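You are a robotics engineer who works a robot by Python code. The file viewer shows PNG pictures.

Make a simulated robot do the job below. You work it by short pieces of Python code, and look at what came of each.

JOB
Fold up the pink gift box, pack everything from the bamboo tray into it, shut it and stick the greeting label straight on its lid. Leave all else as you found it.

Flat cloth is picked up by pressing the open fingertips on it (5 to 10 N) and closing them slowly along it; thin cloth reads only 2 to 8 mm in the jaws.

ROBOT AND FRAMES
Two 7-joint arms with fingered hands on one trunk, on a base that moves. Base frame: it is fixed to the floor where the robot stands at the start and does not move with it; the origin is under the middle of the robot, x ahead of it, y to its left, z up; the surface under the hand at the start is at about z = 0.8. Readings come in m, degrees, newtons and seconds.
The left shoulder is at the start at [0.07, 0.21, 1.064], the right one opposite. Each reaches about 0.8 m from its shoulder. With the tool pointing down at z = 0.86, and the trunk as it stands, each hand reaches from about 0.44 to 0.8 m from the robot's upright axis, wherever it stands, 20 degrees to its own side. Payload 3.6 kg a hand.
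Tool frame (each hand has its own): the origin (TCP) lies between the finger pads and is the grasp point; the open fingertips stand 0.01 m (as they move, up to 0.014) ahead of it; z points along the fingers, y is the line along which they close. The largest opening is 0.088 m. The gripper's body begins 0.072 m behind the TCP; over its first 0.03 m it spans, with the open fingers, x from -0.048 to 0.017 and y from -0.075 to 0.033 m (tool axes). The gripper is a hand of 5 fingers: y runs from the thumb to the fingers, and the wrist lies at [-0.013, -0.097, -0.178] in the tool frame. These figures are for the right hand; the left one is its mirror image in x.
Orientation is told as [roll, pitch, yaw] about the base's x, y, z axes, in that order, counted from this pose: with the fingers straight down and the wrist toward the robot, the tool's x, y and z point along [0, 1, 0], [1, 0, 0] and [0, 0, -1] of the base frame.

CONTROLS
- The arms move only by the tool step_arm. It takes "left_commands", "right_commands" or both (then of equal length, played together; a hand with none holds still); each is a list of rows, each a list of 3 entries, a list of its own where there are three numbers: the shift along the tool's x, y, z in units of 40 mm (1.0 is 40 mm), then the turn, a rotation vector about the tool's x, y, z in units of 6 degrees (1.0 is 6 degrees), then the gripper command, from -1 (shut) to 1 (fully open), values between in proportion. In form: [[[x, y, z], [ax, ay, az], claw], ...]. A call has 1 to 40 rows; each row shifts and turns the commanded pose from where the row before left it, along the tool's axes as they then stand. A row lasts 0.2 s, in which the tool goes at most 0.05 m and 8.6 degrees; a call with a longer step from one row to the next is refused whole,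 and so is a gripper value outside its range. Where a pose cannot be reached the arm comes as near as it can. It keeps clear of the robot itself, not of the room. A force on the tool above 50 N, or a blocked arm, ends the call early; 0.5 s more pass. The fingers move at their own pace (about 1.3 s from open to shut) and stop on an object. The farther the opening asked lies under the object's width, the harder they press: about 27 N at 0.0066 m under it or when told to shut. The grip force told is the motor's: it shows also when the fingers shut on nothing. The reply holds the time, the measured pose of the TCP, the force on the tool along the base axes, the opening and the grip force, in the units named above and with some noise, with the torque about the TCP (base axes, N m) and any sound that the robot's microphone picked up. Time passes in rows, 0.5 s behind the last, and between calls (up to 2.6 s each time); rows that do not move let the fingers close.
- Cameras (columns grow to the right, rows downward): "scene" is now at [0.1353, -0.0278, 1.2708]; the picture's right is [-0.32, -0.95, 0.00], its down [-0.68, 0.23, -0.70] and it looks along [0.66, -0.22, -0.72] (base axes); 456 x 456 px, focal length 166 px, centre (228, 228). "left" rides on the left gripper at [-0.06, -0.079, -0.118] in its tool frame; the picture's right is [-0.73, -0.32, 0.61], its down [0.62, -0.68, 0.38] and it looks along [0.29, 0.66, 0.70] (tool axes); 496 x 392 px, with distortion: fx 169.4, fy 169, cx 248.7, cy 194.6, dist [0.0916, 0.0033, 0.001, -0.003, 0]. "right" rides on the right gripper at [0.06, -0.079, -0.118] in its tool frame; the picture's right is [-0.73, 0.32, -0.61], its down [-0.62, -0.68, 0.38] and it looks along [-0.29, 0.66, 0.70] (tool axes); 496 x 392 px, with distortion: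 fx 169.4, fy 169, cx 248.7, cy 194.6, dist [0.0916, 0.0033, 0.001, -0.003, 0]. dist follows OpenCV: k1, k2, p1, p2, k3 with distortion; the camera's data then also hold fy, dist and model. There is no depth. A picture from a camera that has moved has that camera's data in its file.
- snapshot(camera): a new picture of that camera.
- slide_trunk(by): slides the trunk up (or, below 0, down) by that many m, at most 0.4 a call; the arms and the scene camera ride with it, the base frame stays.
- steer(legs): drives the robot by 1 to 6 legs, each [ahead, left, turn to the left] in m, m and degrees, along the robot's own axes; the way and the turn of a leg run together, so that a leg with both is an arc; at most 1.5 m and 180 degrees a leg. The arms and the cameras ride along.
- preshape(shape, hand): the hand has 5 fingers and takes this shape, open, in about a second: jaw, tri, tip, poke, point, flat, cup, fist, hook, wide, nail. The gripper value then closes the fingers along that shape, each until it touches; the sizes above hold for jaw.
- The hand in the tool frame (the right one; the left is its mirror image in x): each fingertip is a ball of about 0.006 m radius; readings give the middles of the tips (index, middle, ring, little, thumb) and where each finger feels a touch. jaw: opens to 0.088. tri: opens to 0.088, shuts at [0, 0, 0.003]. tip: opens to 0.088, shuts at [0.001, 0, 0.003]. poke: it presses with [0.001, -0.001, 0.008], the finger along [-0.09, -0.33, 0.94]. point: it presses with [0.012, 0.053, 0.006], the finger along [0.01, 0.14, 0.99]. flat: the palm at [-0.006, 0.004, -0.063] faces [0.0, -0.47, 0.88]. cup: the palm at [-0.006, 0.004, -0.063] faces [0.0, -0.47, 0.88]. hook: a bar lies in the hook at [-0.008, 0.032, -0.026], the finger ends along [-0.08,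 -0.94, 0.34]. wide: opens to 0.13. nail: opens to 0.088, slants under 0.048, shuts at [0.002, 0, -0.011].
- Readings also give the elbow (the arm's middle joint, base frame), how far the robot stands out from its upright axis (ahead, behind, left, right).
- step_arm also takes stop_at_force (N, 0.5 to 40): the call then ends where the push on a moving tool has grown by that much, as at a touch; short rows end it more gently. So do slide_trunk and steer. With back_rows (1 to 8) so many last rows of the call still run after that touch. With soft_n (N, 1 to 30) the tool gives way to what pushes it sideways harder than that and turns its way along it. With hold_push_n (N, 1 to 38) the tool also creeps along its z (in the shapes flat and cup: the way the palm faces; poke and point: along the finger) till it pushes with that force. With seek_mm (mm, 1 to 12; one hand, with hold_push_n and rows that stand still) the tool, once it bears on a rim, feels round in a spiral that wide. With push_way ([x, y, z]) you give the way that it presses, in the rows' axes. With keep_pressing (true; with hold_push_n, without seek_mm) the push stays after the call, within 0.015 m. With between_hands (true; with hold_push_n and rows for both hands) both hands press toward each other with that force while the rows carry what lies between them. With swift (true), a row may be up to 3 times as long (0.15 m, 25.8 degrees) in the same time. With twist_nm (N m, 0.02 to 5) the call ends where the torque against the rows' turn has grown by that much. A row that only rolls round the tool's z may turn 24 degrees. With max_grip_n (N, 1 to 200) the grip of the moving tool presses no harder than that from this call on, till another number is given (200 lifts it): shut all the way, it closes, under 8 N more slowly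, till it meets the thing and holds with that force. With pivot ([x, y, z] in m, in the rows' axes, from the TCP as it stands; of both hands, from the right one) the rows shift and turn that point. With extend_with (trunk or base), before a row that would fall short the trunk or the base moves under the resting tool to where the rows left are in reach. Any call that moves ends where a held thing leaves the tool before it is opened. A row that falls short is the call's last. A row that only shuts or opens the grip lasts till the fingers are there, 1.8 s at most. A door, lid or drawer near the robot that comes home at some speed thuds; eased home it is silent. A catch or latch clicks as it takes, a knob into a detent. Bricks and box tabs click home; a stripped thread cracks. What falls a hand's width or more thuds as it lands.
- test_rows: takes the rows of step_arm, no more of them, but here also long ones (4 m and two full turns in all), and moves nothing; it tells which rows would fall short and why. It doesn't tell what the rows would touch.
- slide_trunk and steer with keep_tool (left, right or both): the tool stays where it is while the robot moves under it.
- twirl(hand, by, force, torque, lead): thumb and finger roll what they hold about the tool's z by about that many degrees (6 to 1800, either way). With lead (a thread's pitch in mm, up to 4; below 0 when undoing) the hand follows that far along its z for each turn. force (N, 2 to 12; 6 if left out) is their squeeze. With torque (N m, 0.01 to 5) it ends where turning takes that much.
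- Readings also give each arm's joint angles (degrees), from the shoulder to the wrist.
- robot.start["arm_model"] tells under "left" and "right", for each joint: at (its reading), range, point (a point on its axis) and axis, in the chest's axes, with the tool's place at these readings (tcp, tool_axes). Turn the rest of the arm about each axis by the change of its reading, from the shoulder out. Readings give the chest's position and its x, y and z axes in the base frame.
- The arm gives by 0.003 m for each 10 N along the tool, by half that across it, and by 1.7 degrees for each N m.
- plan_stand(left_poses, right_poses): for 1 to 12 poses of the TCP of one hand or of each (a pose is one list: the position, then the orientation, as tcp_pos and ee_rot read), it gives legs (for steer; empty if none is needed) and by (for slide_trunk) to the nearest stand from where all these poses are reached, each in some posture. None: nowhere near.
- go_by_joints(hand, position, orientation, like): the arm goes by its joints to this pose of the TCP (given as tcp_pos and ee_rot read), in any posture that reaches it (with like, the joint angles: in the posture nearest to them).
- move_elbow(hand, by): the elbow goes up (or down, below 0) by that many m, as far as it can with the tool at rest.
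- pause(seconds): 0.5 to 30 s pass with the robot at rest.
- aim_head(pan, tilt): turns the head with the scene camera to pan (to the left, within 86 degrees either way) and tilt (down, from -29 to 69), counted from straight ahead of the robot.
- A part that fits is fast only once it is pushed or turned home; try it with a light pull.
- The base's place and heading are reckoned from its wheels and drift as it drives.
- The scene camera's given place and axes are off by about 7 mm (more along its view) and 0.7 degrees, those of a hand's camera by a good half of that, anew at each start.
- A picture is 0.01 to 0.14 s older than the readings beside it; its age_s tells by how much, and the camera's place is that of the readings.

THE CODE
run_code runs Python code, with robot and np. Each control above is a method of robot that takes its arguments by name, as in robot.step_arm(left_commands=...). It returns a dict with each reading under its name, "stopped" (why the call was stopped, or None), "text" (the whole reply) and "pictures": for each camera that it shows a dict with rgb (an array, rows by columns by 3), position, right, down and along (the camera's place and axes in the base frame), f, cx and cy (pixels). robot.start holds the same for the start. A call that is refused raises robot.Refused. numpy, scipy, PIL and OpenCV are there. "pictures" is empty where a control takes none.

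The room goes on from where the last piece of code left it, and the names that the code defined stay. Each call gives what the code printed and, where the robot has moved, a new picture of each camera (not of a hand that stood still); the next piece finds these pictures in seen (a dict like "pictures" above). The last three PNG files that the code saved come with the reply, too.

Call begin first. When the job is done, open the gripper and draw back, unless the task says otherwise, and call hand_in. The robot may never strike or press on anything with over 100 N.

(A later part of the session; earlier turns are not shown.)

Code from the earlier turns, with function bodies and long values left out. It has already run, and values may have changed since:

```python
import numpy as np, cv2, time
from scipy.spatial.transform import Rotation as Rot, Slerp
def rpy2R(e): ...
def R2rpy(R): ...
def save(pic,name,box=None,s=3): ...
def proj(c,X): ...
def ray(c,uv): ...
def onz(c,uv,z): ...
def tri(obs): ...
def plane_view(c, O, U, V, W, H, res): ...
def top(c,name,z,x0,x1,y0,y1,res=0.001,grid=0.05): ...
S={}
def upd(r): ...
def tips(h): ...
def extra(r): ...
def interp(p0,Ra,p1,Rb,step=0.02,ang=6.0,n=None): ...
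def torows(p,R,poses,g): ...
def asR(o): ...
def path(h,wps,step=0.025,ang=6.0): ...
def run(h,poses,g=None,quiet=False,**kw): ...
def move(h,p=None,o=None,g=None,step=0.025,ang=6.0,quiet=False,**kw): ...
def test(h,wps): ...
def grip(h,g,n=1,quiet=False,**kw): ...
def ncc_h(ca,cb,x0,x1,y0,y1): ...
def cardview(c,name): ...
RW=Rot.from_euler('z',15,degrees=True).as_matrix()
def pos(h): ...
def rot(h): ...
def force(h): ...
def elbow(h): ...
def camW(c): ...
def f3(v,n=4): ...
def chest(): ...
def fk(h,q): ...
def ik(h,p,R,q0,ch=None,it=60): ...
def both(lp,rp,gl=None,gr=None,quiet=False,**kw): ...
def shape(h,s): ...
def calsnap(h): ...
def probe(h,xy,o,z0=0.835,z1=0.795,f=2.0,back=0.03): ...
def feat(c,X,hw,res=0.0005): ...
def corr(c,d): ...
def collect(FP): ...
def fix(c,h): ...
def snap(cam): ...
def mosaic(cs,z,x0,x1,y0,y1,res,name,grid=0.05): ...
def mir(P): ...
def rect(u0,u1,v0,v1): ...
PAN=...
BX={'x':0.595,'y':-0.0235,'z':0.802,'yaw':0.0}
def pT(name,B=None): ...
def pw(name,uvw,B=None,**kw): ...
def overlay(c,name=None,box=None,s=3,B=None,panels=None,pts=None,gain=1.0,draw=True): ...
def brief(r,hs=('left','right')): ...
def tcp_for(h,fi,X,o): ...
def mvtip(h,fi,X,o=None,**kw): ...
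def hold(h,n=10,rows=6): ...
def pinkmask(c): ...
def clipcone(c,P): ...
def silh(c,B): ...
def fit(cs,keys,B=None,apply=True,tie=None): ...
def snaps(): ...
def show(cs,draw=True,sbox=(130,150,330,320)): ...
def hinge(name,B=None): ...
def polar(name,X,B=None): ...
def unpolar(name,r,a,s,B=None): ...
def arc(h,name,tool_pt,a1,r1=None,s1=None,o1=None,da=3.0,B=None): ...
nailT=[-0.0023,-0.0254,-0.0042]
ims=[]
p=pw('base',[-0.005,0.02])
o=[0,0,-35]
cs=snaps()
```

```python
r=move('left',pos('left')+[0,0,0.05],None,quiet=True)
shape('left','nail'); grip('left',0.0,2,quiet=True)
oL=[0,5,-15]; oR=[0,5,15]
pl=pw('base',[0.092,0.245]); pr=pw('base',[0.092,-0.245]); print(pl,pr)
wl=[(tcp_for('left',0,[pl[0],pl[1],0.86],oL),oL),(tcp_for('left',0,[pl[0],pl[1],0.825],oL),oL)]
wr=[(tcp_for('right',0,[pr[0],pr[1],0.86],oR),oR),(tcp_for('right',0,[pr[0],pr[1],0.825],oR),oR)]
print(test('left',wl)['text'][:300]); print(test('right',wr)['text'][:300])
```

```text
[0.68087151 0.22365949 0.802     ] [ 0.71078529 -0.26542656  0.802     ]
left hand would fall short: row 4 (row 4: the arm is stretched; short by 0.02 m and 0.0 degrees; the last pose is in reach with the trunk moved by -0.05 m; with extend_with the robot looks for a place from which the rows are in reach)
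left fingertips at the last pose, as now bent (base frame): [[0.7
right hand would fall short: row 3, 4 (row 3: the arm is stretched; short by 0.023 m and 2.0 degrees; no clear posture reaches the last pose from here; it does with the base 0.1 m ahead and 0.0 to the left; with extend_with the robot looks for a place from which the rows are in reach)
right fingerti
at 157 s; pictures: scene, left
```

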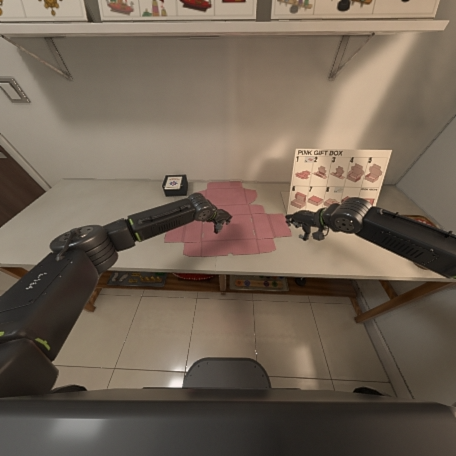

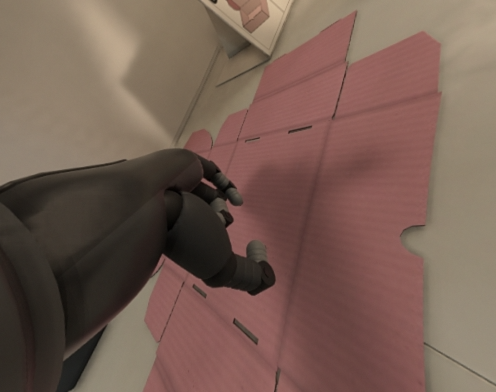

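```python
r=move('left',[0.52,0.16,0.90],oL,quiet=True)
r=upd(robot.steer(legs=[[0.07,0,0]])); print(S['robot x, y, heading'])
cs=snaps(); fit(cs,['x','y','yaw'])
pl=pw('base',[0.092,0.225]); pr=pw('base',[0.092,-0.222])
wl=[(tcp_for('left',0,[pl[0],pl[1],0.86],oL),oL),(tcp_for('left',0,[pl[0],pl[1],0.822],oL),oL)]
wr=[(tcp_for('right',0,[pr[0]-0.06,pr[1],0.88],oR),oR),(tcp_for('right',0,[pr[0],pr[1],0.85],oR),oR),(tcp_for('right',0,[pr[0],pr[1],0.822],oR),oR)]
print(test('left',wl)['text'][:100]); print(test('right',wr)['text'][:100])
r=both(path('left',wl),path('right',wr))
for h,p,o in (('left',pl,oL),('right',pr,oR)):
    mvtip(h,0,[p[0],p[1],0.795],o,step=0.002,stop_at_force=2); print(tips(h)[[0,4]])
show(snaps())
```

```text
[-0.0022, -0.0233, -15.1]
fit {'x': 0.603, 'y': -0.027, 'yaw': 3.2} 6145 -> 5939
every row is in reach
left fingertips at the last pose, as now bent (base frame): [[0.71, 0.02, 0.82
every row is in reach
right fingertips at the last pose, as now bent (base frame): [[0.62, -0.419, 0
L p [0.6529, 0.2106, 0.8165] r [-0.1, 4.9, -14.8] F [-0.8, 0.3, 0.4] gap 0.0437 q [65, 38, -80, 67, 64, -46, 19] el [0.31, 0.35, 1.07]
R p [0.679, -0.2498, 0.8144] r [-0.1, 5.1, 14.8] F [0.3, 0.1, -0.2] gap 0.0429 q [66, 32, -79, 55, 69, -46, 11] el [0.33, -0.37, 1.07]
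L p [0.6547, 0.2114, 0.7984] r [0.0, 4.7, -14.8] F [-0.5, 0.1, 0.4] gap 0.0438 q [64, 36, -80, 63, 64, -44, 18] el [0.31, 0.35, 1.07]
   >> ['left_touch: [[-0.0029, 0.0253, -0.0038], -, -, -, -]', "stopped in row 11 (left hand): the force on the tool changed by as much as was asked; the commanded pose now lies on the row's line, as far along as the tool got"]
[[0.68167888 0.20391552 0.80673563]
 [0.62915724 0.2179992  0.81291195]]
R p [0.68, -0.2518, 0.7979] r [-0.1, 5.0, 14.8] F [-0.0, -0.2, 0.9] gap 0.0427 q [65, 30, -78, 51, 69, -44, 8] el [0.33, -0.36, 1.06]
   >> ['left_touch: [[-0.0036, 0.0259, -0.0036], -, -, -, -]', 'right_touch: [[0.0026, 0.0263, -0.0038], -, -, -, -]', "stopped in row 12 (right hand): the force on the tool changed by as much as was asked; the commanded pose now lies on the row's line, as far along as the tool got"]
[[ 0.70701555 -0.24338388  0.80616911]
 [ 0.65371703 -0.25870623  0.81152387]]
at 168 s; pictures: scene, right, left, s.png, l.png, r.png
```

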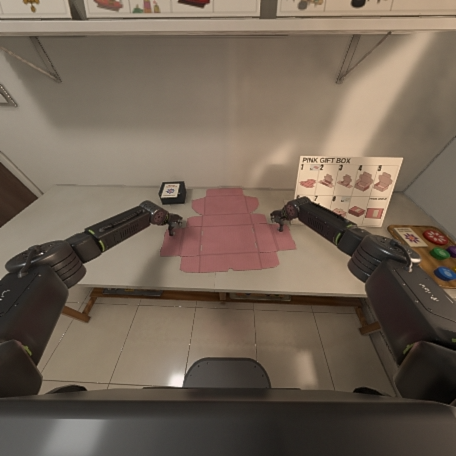

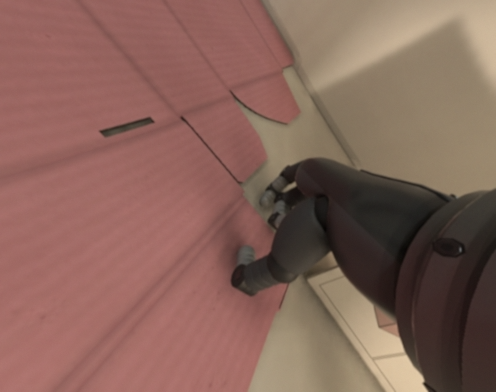

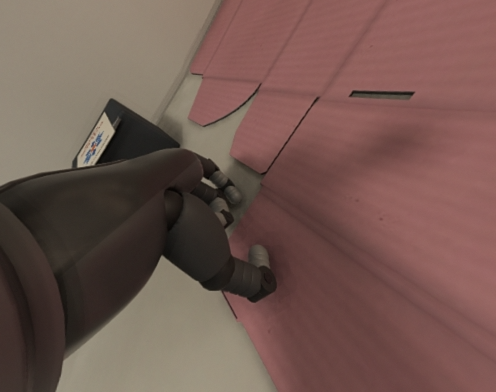

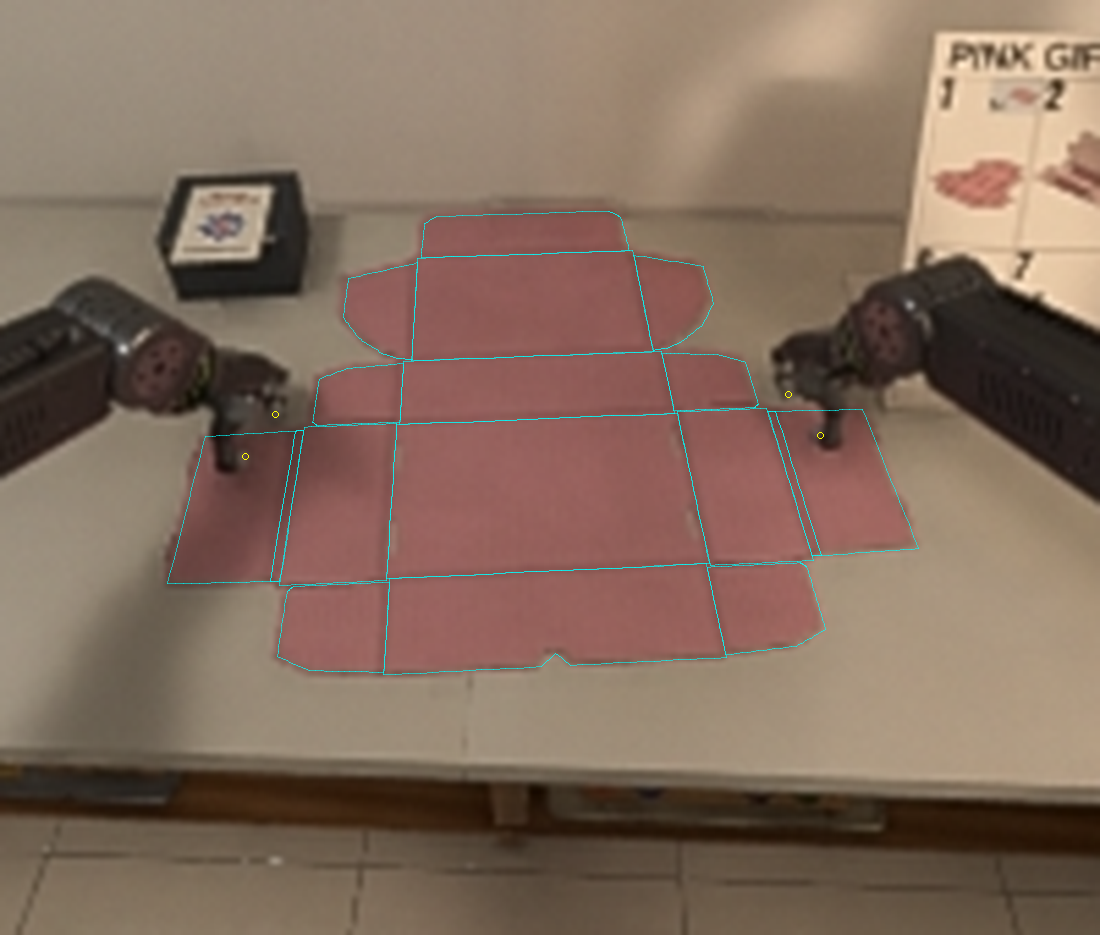

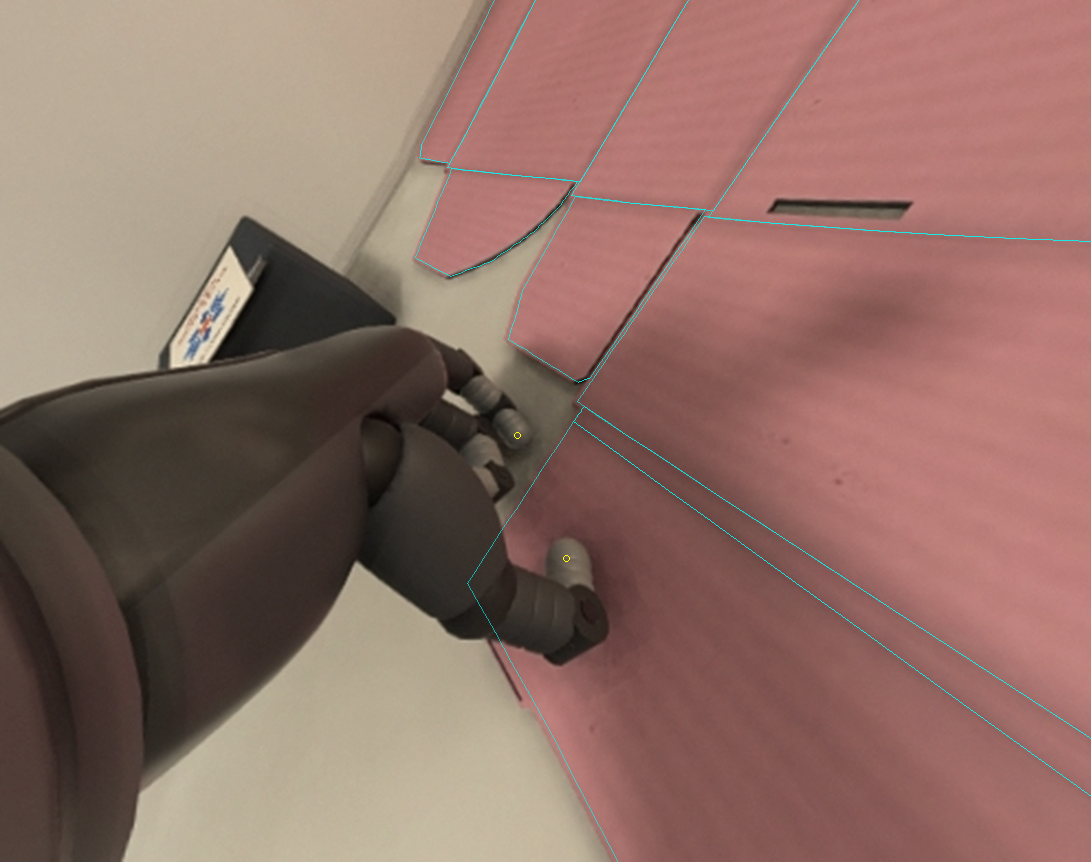

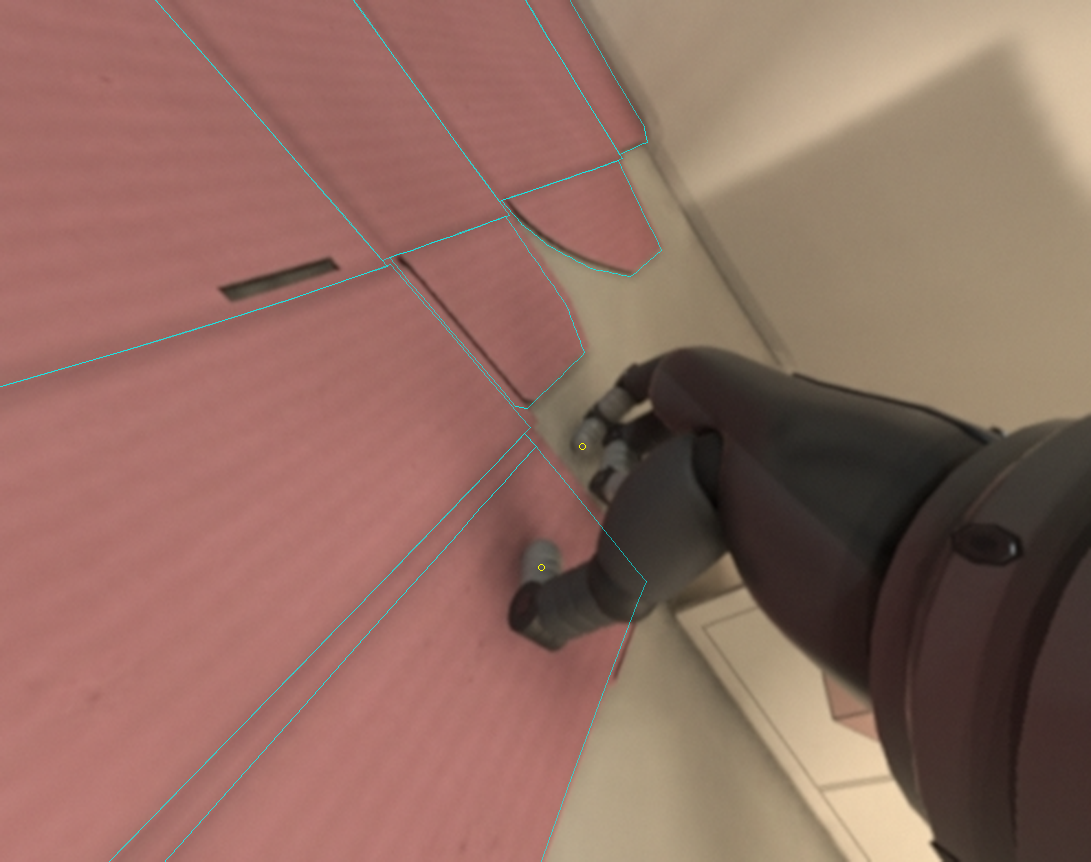

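```python
def lin(h,d,n,o=None): return interp(pos(h),rot(h),pos(h)+np.asarray(d,float),rot(h) if o is None else asR(o),n=n)
r=both(lin('left',[0.612-0.6817,0,0],16),lin('right',[0.602-0.707,0,0],16),hold_push_n=2)
cs=snaps(); BX['x']=0.53; BX['yaw']=-1; fit(cs,['x','y','yaw']); show(cs[:1])
```

```text
L p [0.5846, 0.2113, 0.7981] r [0.1, 4.6, -14.8] F [1.1, -0.4, 3.0] gap 0.0437 q [59, 48, -79, 86, 52, -47, 33] el [0.27, 0.4, 1.06]
R p [0.5744, -0.2521, 0.7986] r [-0.2, 5.0, 15.0] F [1.1, 0.2, 1.6] gap 0.0431 q [58, 49, -79, 89, 51, -48, 34] el [0.26, -0.44, 1.07]
   >> ['left_touch: [[-0.0028, 0.0259, -0.0042], -, -, -, -]', 'right_touch: [[0.0031, 0.026, -0.0046], -, -, -, -]']
fit {'x': 0.5295, 'y': -0.02, 'yaw': -1.0} 10045 -> 6742
at 172 s; pictures: scene, right, left, s.png
```

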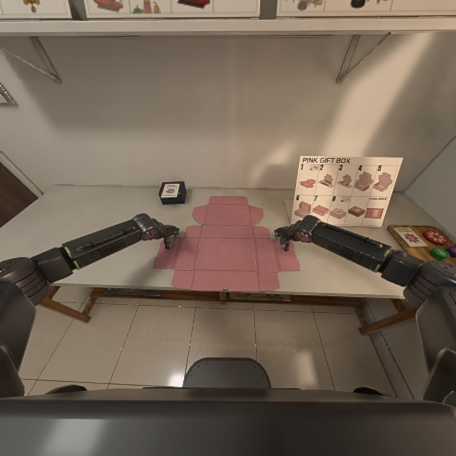

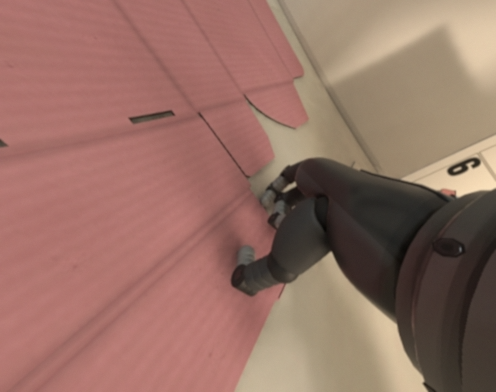

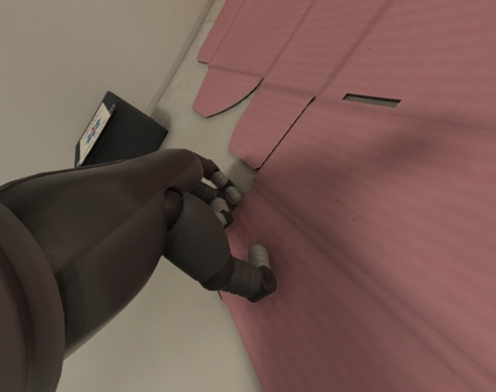

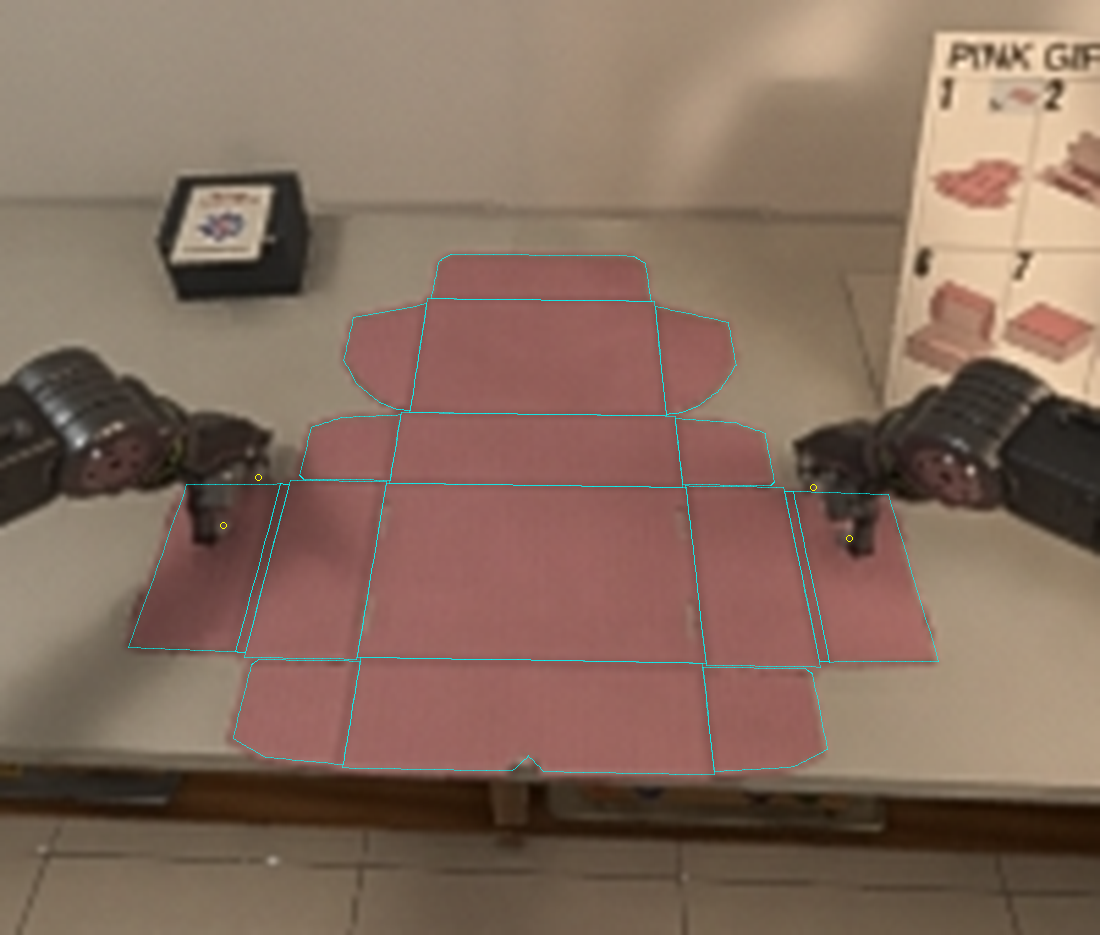

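```python
r=both(lin('left',[-0.092,0,0],16),lin('right',[-0.099,0,0],16),hold_push_n=2)
r=both(lin('left',[0.006,0,0.002],1)+interp(pos('left')+[0.006,0,0.002],rot('left'),pos('left')+[0.006,0,0.09],rot('left')),lin('right',[0.006,0,0.002],1)+interp(pos('right')+[0.006,0,0.002],rot('right'),pos('right')+[0.006,0,0.09],rot('right')))
r=upd(robot.steer(legs=[[-0.14,0,0]])); print(S['robot x, y, heading']); brief(r)
cs=snaps(); BX['x']=0.435; BX['yaw']=-2; fit(cs,['x','y','yaw']); show(cs)
```

```text
L p [0.4925, 0.2099, 0.7986] r [0.1, 4.7, -14.8] F [0.5, -0.5, 2.6] gap 0.0436 q [51, 60, -78, 109, 40, -51, 47] el [0.22, 0.44, 1.07]
R p [0.4752, -0.2525, 0.7967] r [-0.1, 5.1, 15.0] F [-0.1, 0.4, 1.0] gap 0.0428 q [49, 62, -78, 112, 39, -51, 48] el [0.21, -0.49, 1.07]
   >> ['left_touch: [[-0.0031, 0.0249, -0.0041], -, -, -, -]']
L p [0.4975, 0.2109, 0.8864] r [0.1, 4.8, -14.8] F [0.3, 0.3, 0.0] gap 0.0437 q [59, 64, -73, 116, 52, -61, 43] el [0.22, 0.45, 1.1]
R p [0.4808, -0.2526, 0.8871] r [-0.2, 5.1, 15.0] F [-0.1, -0.1, -0.5] gap 0.0428 q [57, 66, -72, 120, 51, -61, 44] el [0.2, -0.5, 1.1]
[-0.141, 0.0141, -15.3]
L p [0.3582, 0.2104, 0.8863] r [-0.0, 4.8, -14.8] F [0.0, -0.5, 0.1] gap 0.0437 q [59, 64, -73, 116, 52, -61, 43] el [0.08, 0.45, 1.1]
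R p [0.3411, -0.2521, 0.8868] r [0.1, 5.0, 15.1] F [-0.1, -0.3, -1.1] gap 0.0428 q [57, 66, -72, 120, 51, -61, 44] el [0.06, -0.5, 1.11]
fit {'x': 0.431, 'y': -0.0175, 'yaw': -2.2} 11159 -> 7925
at 179 s; pictures: scene, right, left, s.png, l.png, r.png
```

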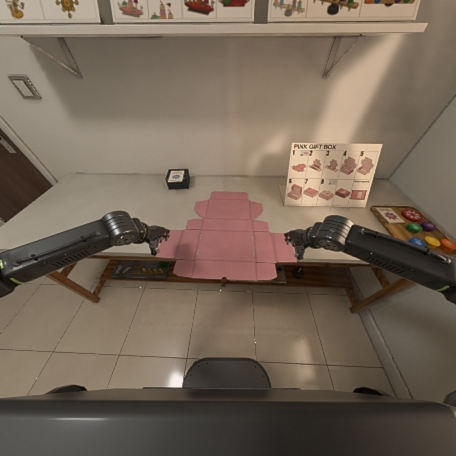

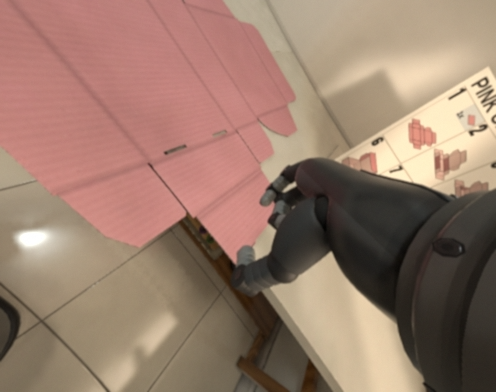

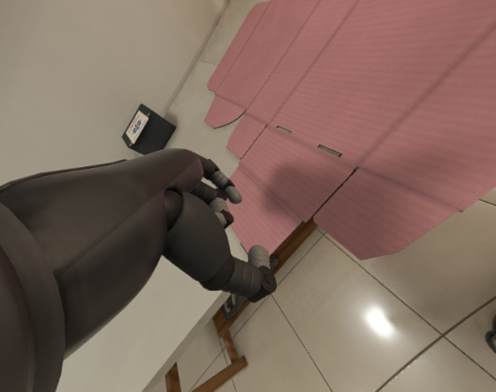

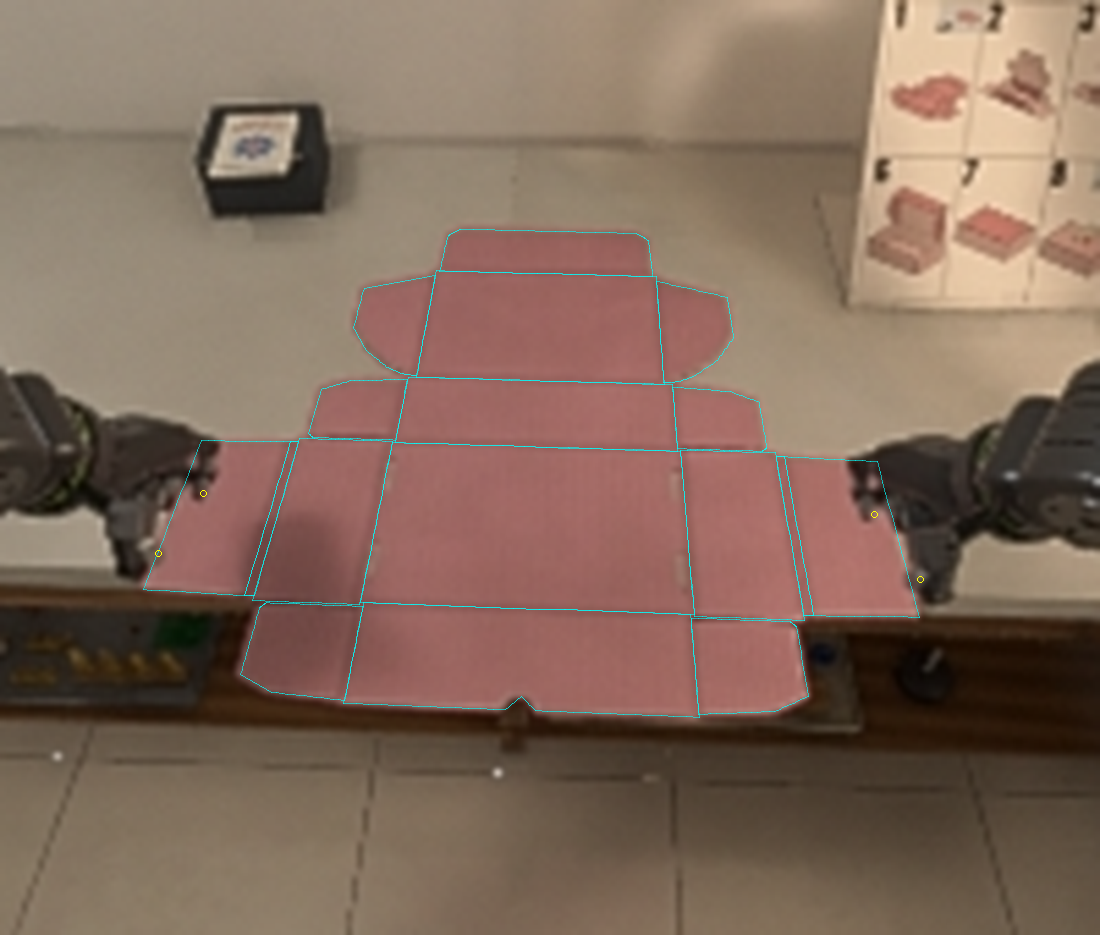

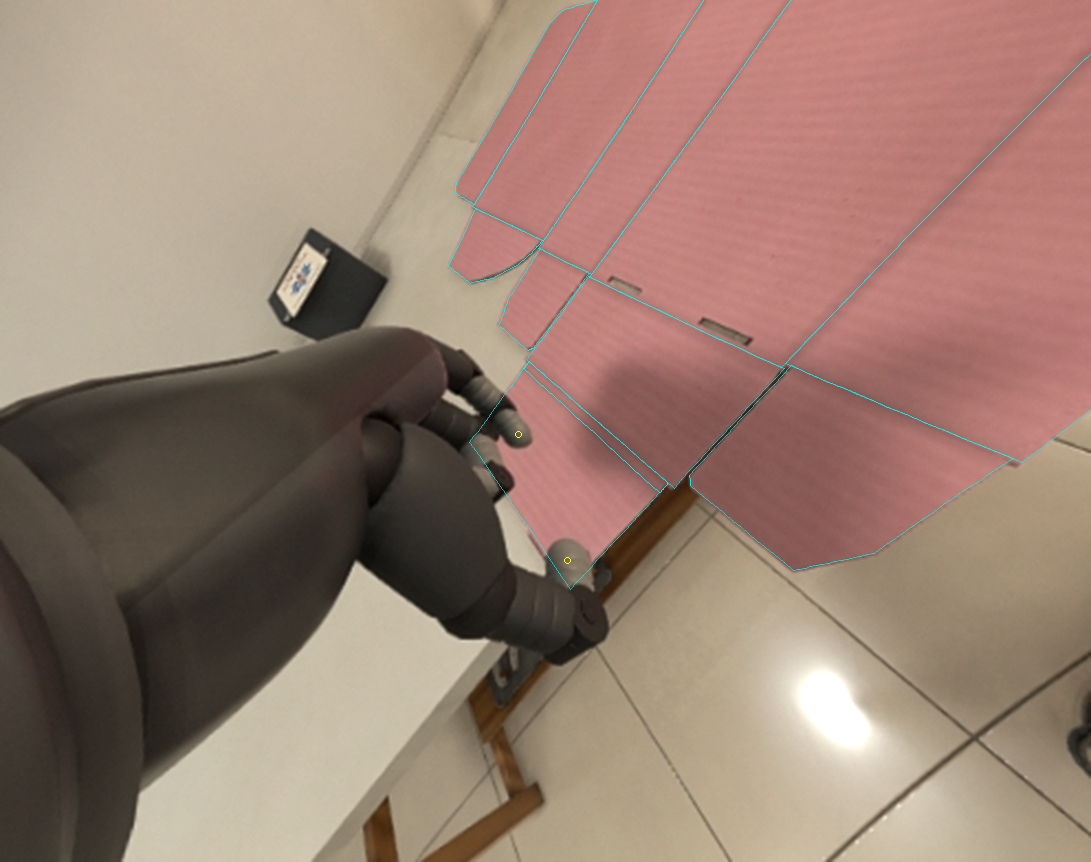

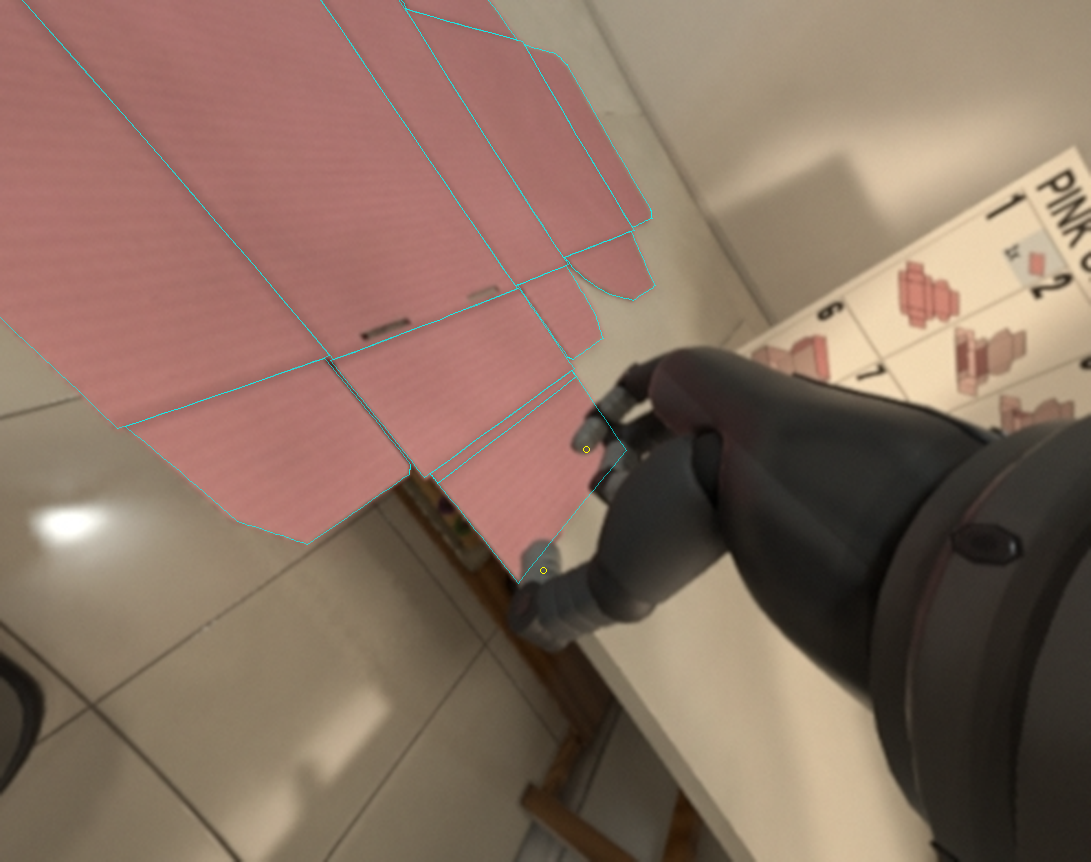

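```python
shape('left','jaw'); grip('left',0.0,2,quiet=True)
p=pw('base',[0.008,0.05]); o=[0,0,-65]
r=run('left',path('left',[([p[0],p[1],0.87],o),([p[0],p[1],0.83],o)]))
r=hold('left',18)
oR=[0,-25,25]
thT=np.array([0.0005,-0.0277,-0.0119])
A=pw('base',[-0.185,-0.07,0.06]); Bq=pw('base',[-0.185,-0.07,-0.016]); C=pw('base',[-0.146,-0.07,-0.016])
w=[(X-asR(oR)@thT,oR) for X in (A,Bq,C)]
print(test('right',w)['text'][:200])
r=run('right',path('right',w[:2]))
r=run('right',path('right',w[2:],0.01))
print(tips('right')[[0,4]]); show(snaps())
```

```text
L p [0.4427, 0.0342, 0.8289] r [-0.1, 0.1, -64.9] F [0.4, -0.3, 0.7] gap 0.0435 q [62, 28, -76, 75, 82, -50, -26] el [0.18, 0.31, 1.05]
L p [0.4429, 0.0316, 0.8132] r [0.0, -0.1, -64.9] F [-1.1, 0.5, 18.4] gap 0.0444 q [60, 27, -75, 72, 82, -48, -29] el [0.18, 0.3, 1.04]
   >> ['left_mean force: [-0.76, 0.33, 15.09]', 'left_still pressing with: 18', 'left_touch: [[-0.0079, 0.0289, 0.0099], [0.0078, 0.0263, 0.0096], -, -, [-0.0023, -0.0332, 0.0089]]', 'right_mean force: [-0.08, -0.03, -0.01]']
every row is in reach
right fingertips at the last pose, as now bent (base frame): [[0.304, -0.145, 0.808], [0.266, -0.159, 0.822], [0.263, -0.173, 0.827], [0.262, -0.183, 0.831], [0.254, -0.153, 0.78
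R p [0.273, -0.0666, 0.7871] r [-0.0, -24.9, 25.0] F [0.2, 0.7, 0.6] gap 0.0429 q [27, 44, -80, 121, -26, -53, 77] el [0.05, -0.42, 0.97]
   >> ['left_still pressing with: 18', 'left_touch: [[-0.0084, 0.0303, 0.0098], [0.0069, 0.0274, 0.0092], -, -, [-0.0026, -0.0312, 0.0102]]', 'right_touch: [[0.0031, 0.0257, -0.0039], -, -, -, -]']
R p [0.3083, -0.069, 0.7873] r [-0.0, -24.9, 25.0] F [-1.1, 1.1, 0.8] gap 0.0426 q [32, 42, -80, 116, -22, -50, 77] el [0.07, -0.42, 0.97]
   >> ['left_still pressing with: 18', 'left_touch: [[-0.0082, 0.0297, 0.0099], [0.0071, 0.0275, 0.0104], -, -, [-0.003, -0.0313, 0.0099]]', 'right_touch: [[0.0024, 0.026, -0.0045], -, -, -, -]']
[[ 0.32635607 -0.05898211  0.80889158]
 [ 0.28051181 -0.08234572  0.78524236]]
at 193 s; pictures: scene, right, left, s.png, l.png, r.png
```

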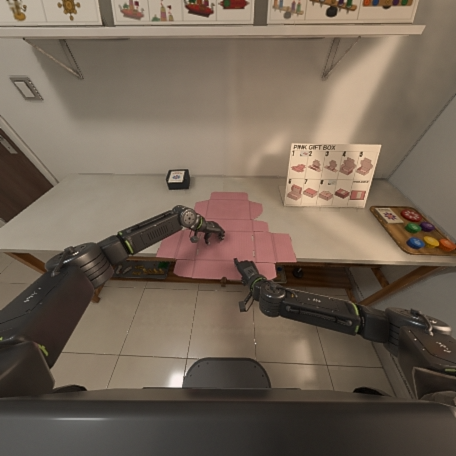

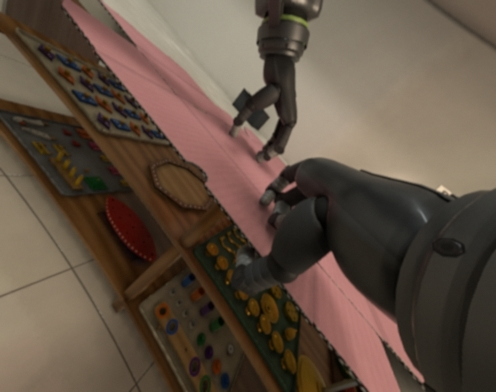

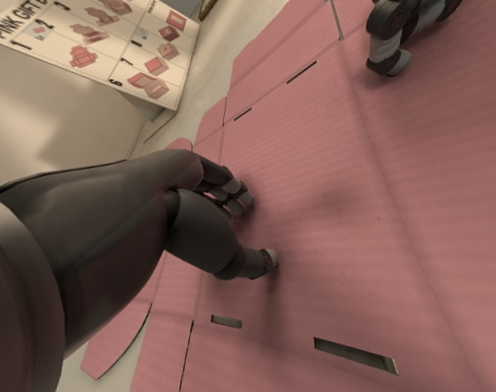

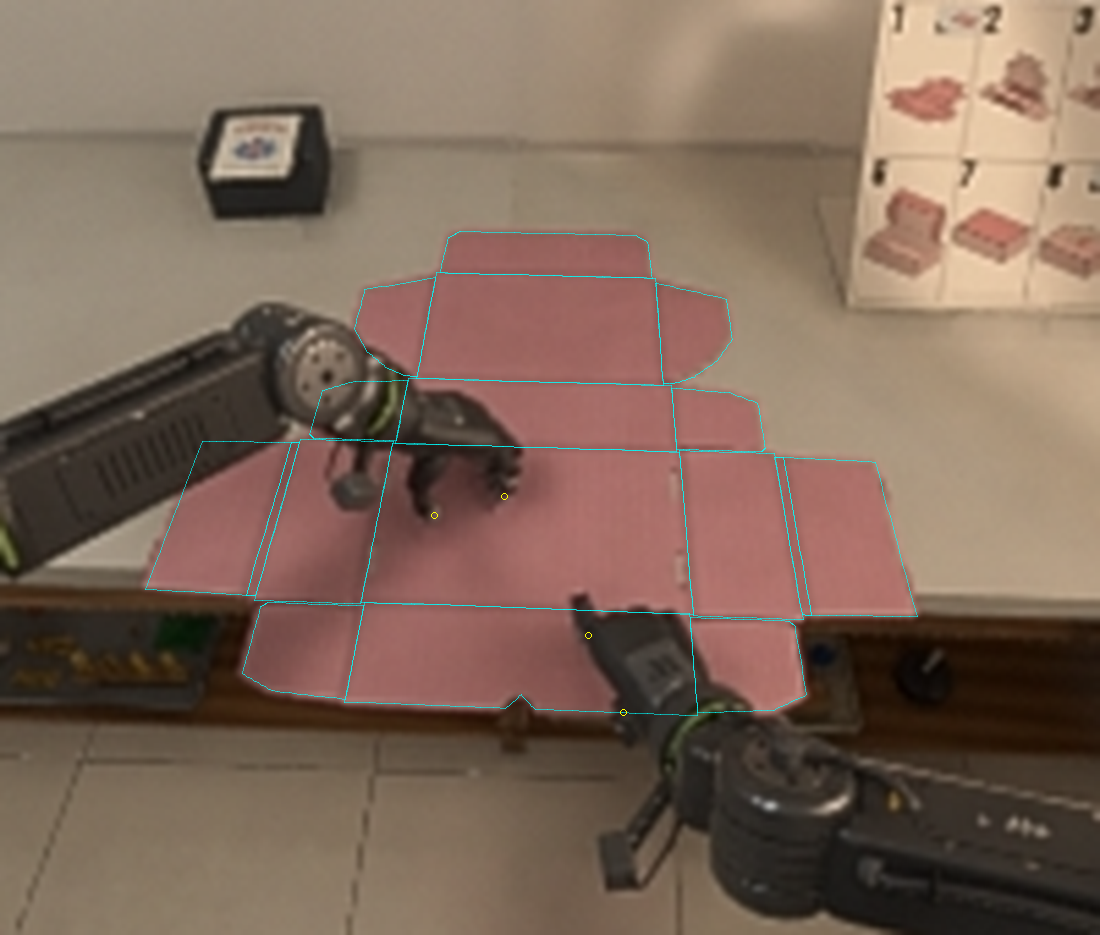

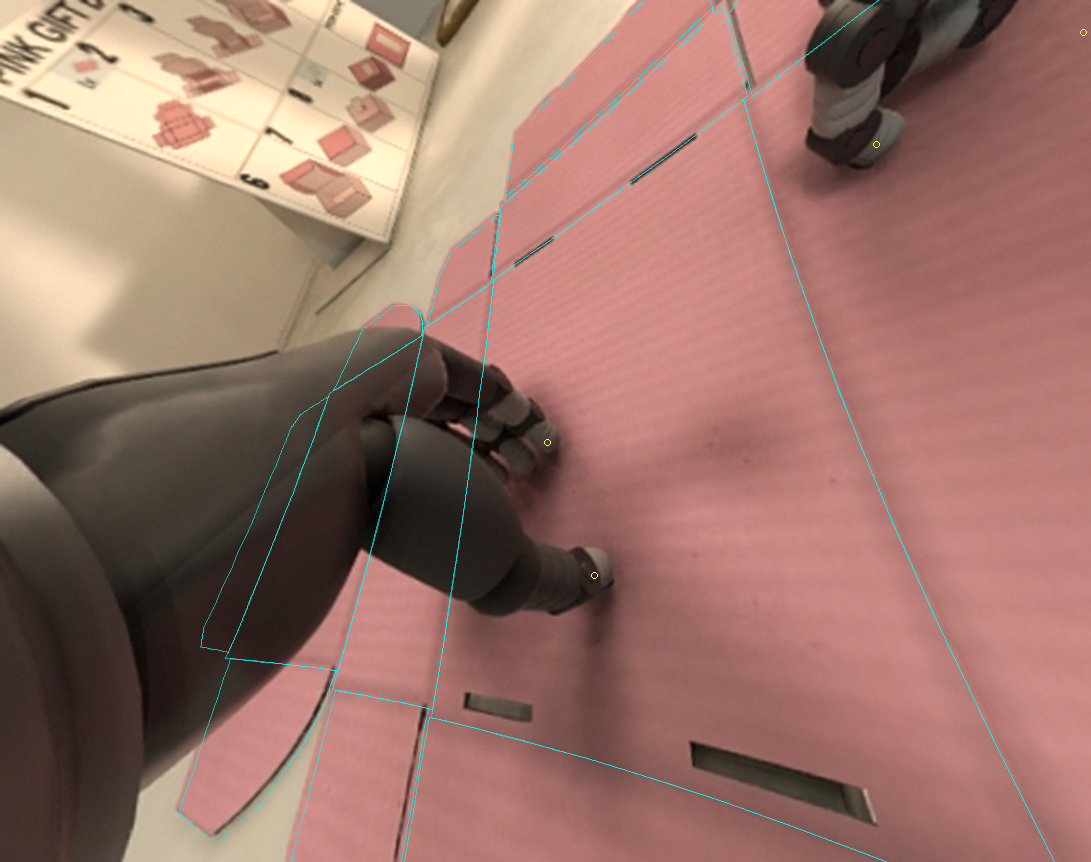

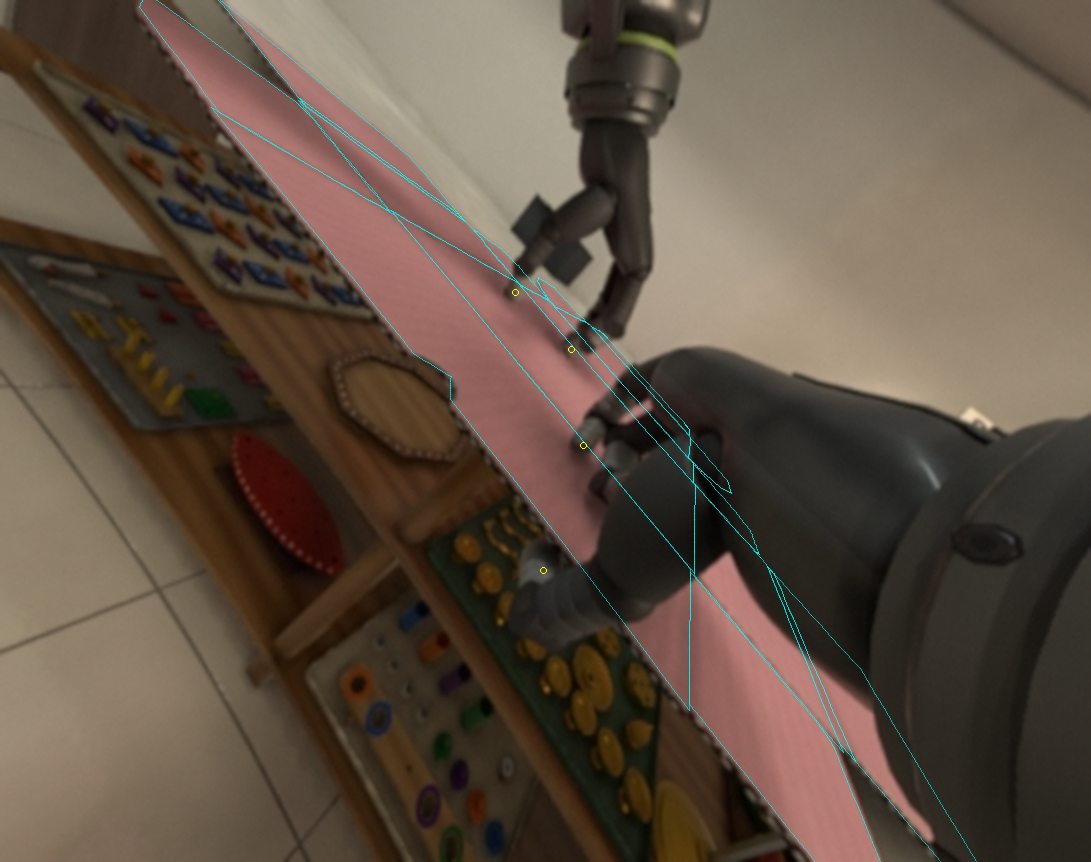

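```python
def meanF(h,t=1.0):
    r=upd(robot.pause(seconds=t)); k=h+'_mean force'
    return RW@np.array(r[k] if k in r else r[h+'_wrist_force'])
print(polar('F',pos('right')+rot('right')@thT), meanF('right'))
for a,o in ((0,None),(15,None),(35,[0,-20,25]),(55,[0,-15,25])):
    r=run('right',arc('right','F',thT,a,r1=0.066,o1=o),quiet=True)
    print(f3(polar('F',tips('right')[4]),3),f3(meanF('right'),2),S.get('right_touch'),r['stopped'])
cs=snaps(); BX['F']=62; fit(cs,['x','y','yaw','F']); show(cs)
```

```text
(np.float64(0.07136968204876575), np.float64(-12.600044816551204), np.float64(-0.0696011312776929)) [-0.72430834  0.2303854   0.29      ]
[0.069, -2.273, -0.07] [-3.94, -0.16, -1.54] [None, None, None, None, [-0.0062, -0.0383, -0.0248]] None
[0.066, 12.612, -0.071] [-4.39, -1.37, -3.01] [None, None, None, None, [-0.0011, -0.0233, -0.0148]] None
[0.064, 34.397, -0.072] [-1.34, -0.23, -4.67] [None, None, None, None, [-0.001, -0.0241, -0.0138]] None
[0.066, 53.657, -0.071] [-2.74, -0.99, -3.61] [None, None, None, None, [-0.0018, -0.0255, -0.0132]] None
fit {'x': 0.433, 'y': -0.019, 'yaw': -1.8, 'F': 57.5} 14707 -> 13992
at 205 s; pictures: scene, right, s.png, l.png, r.png
```

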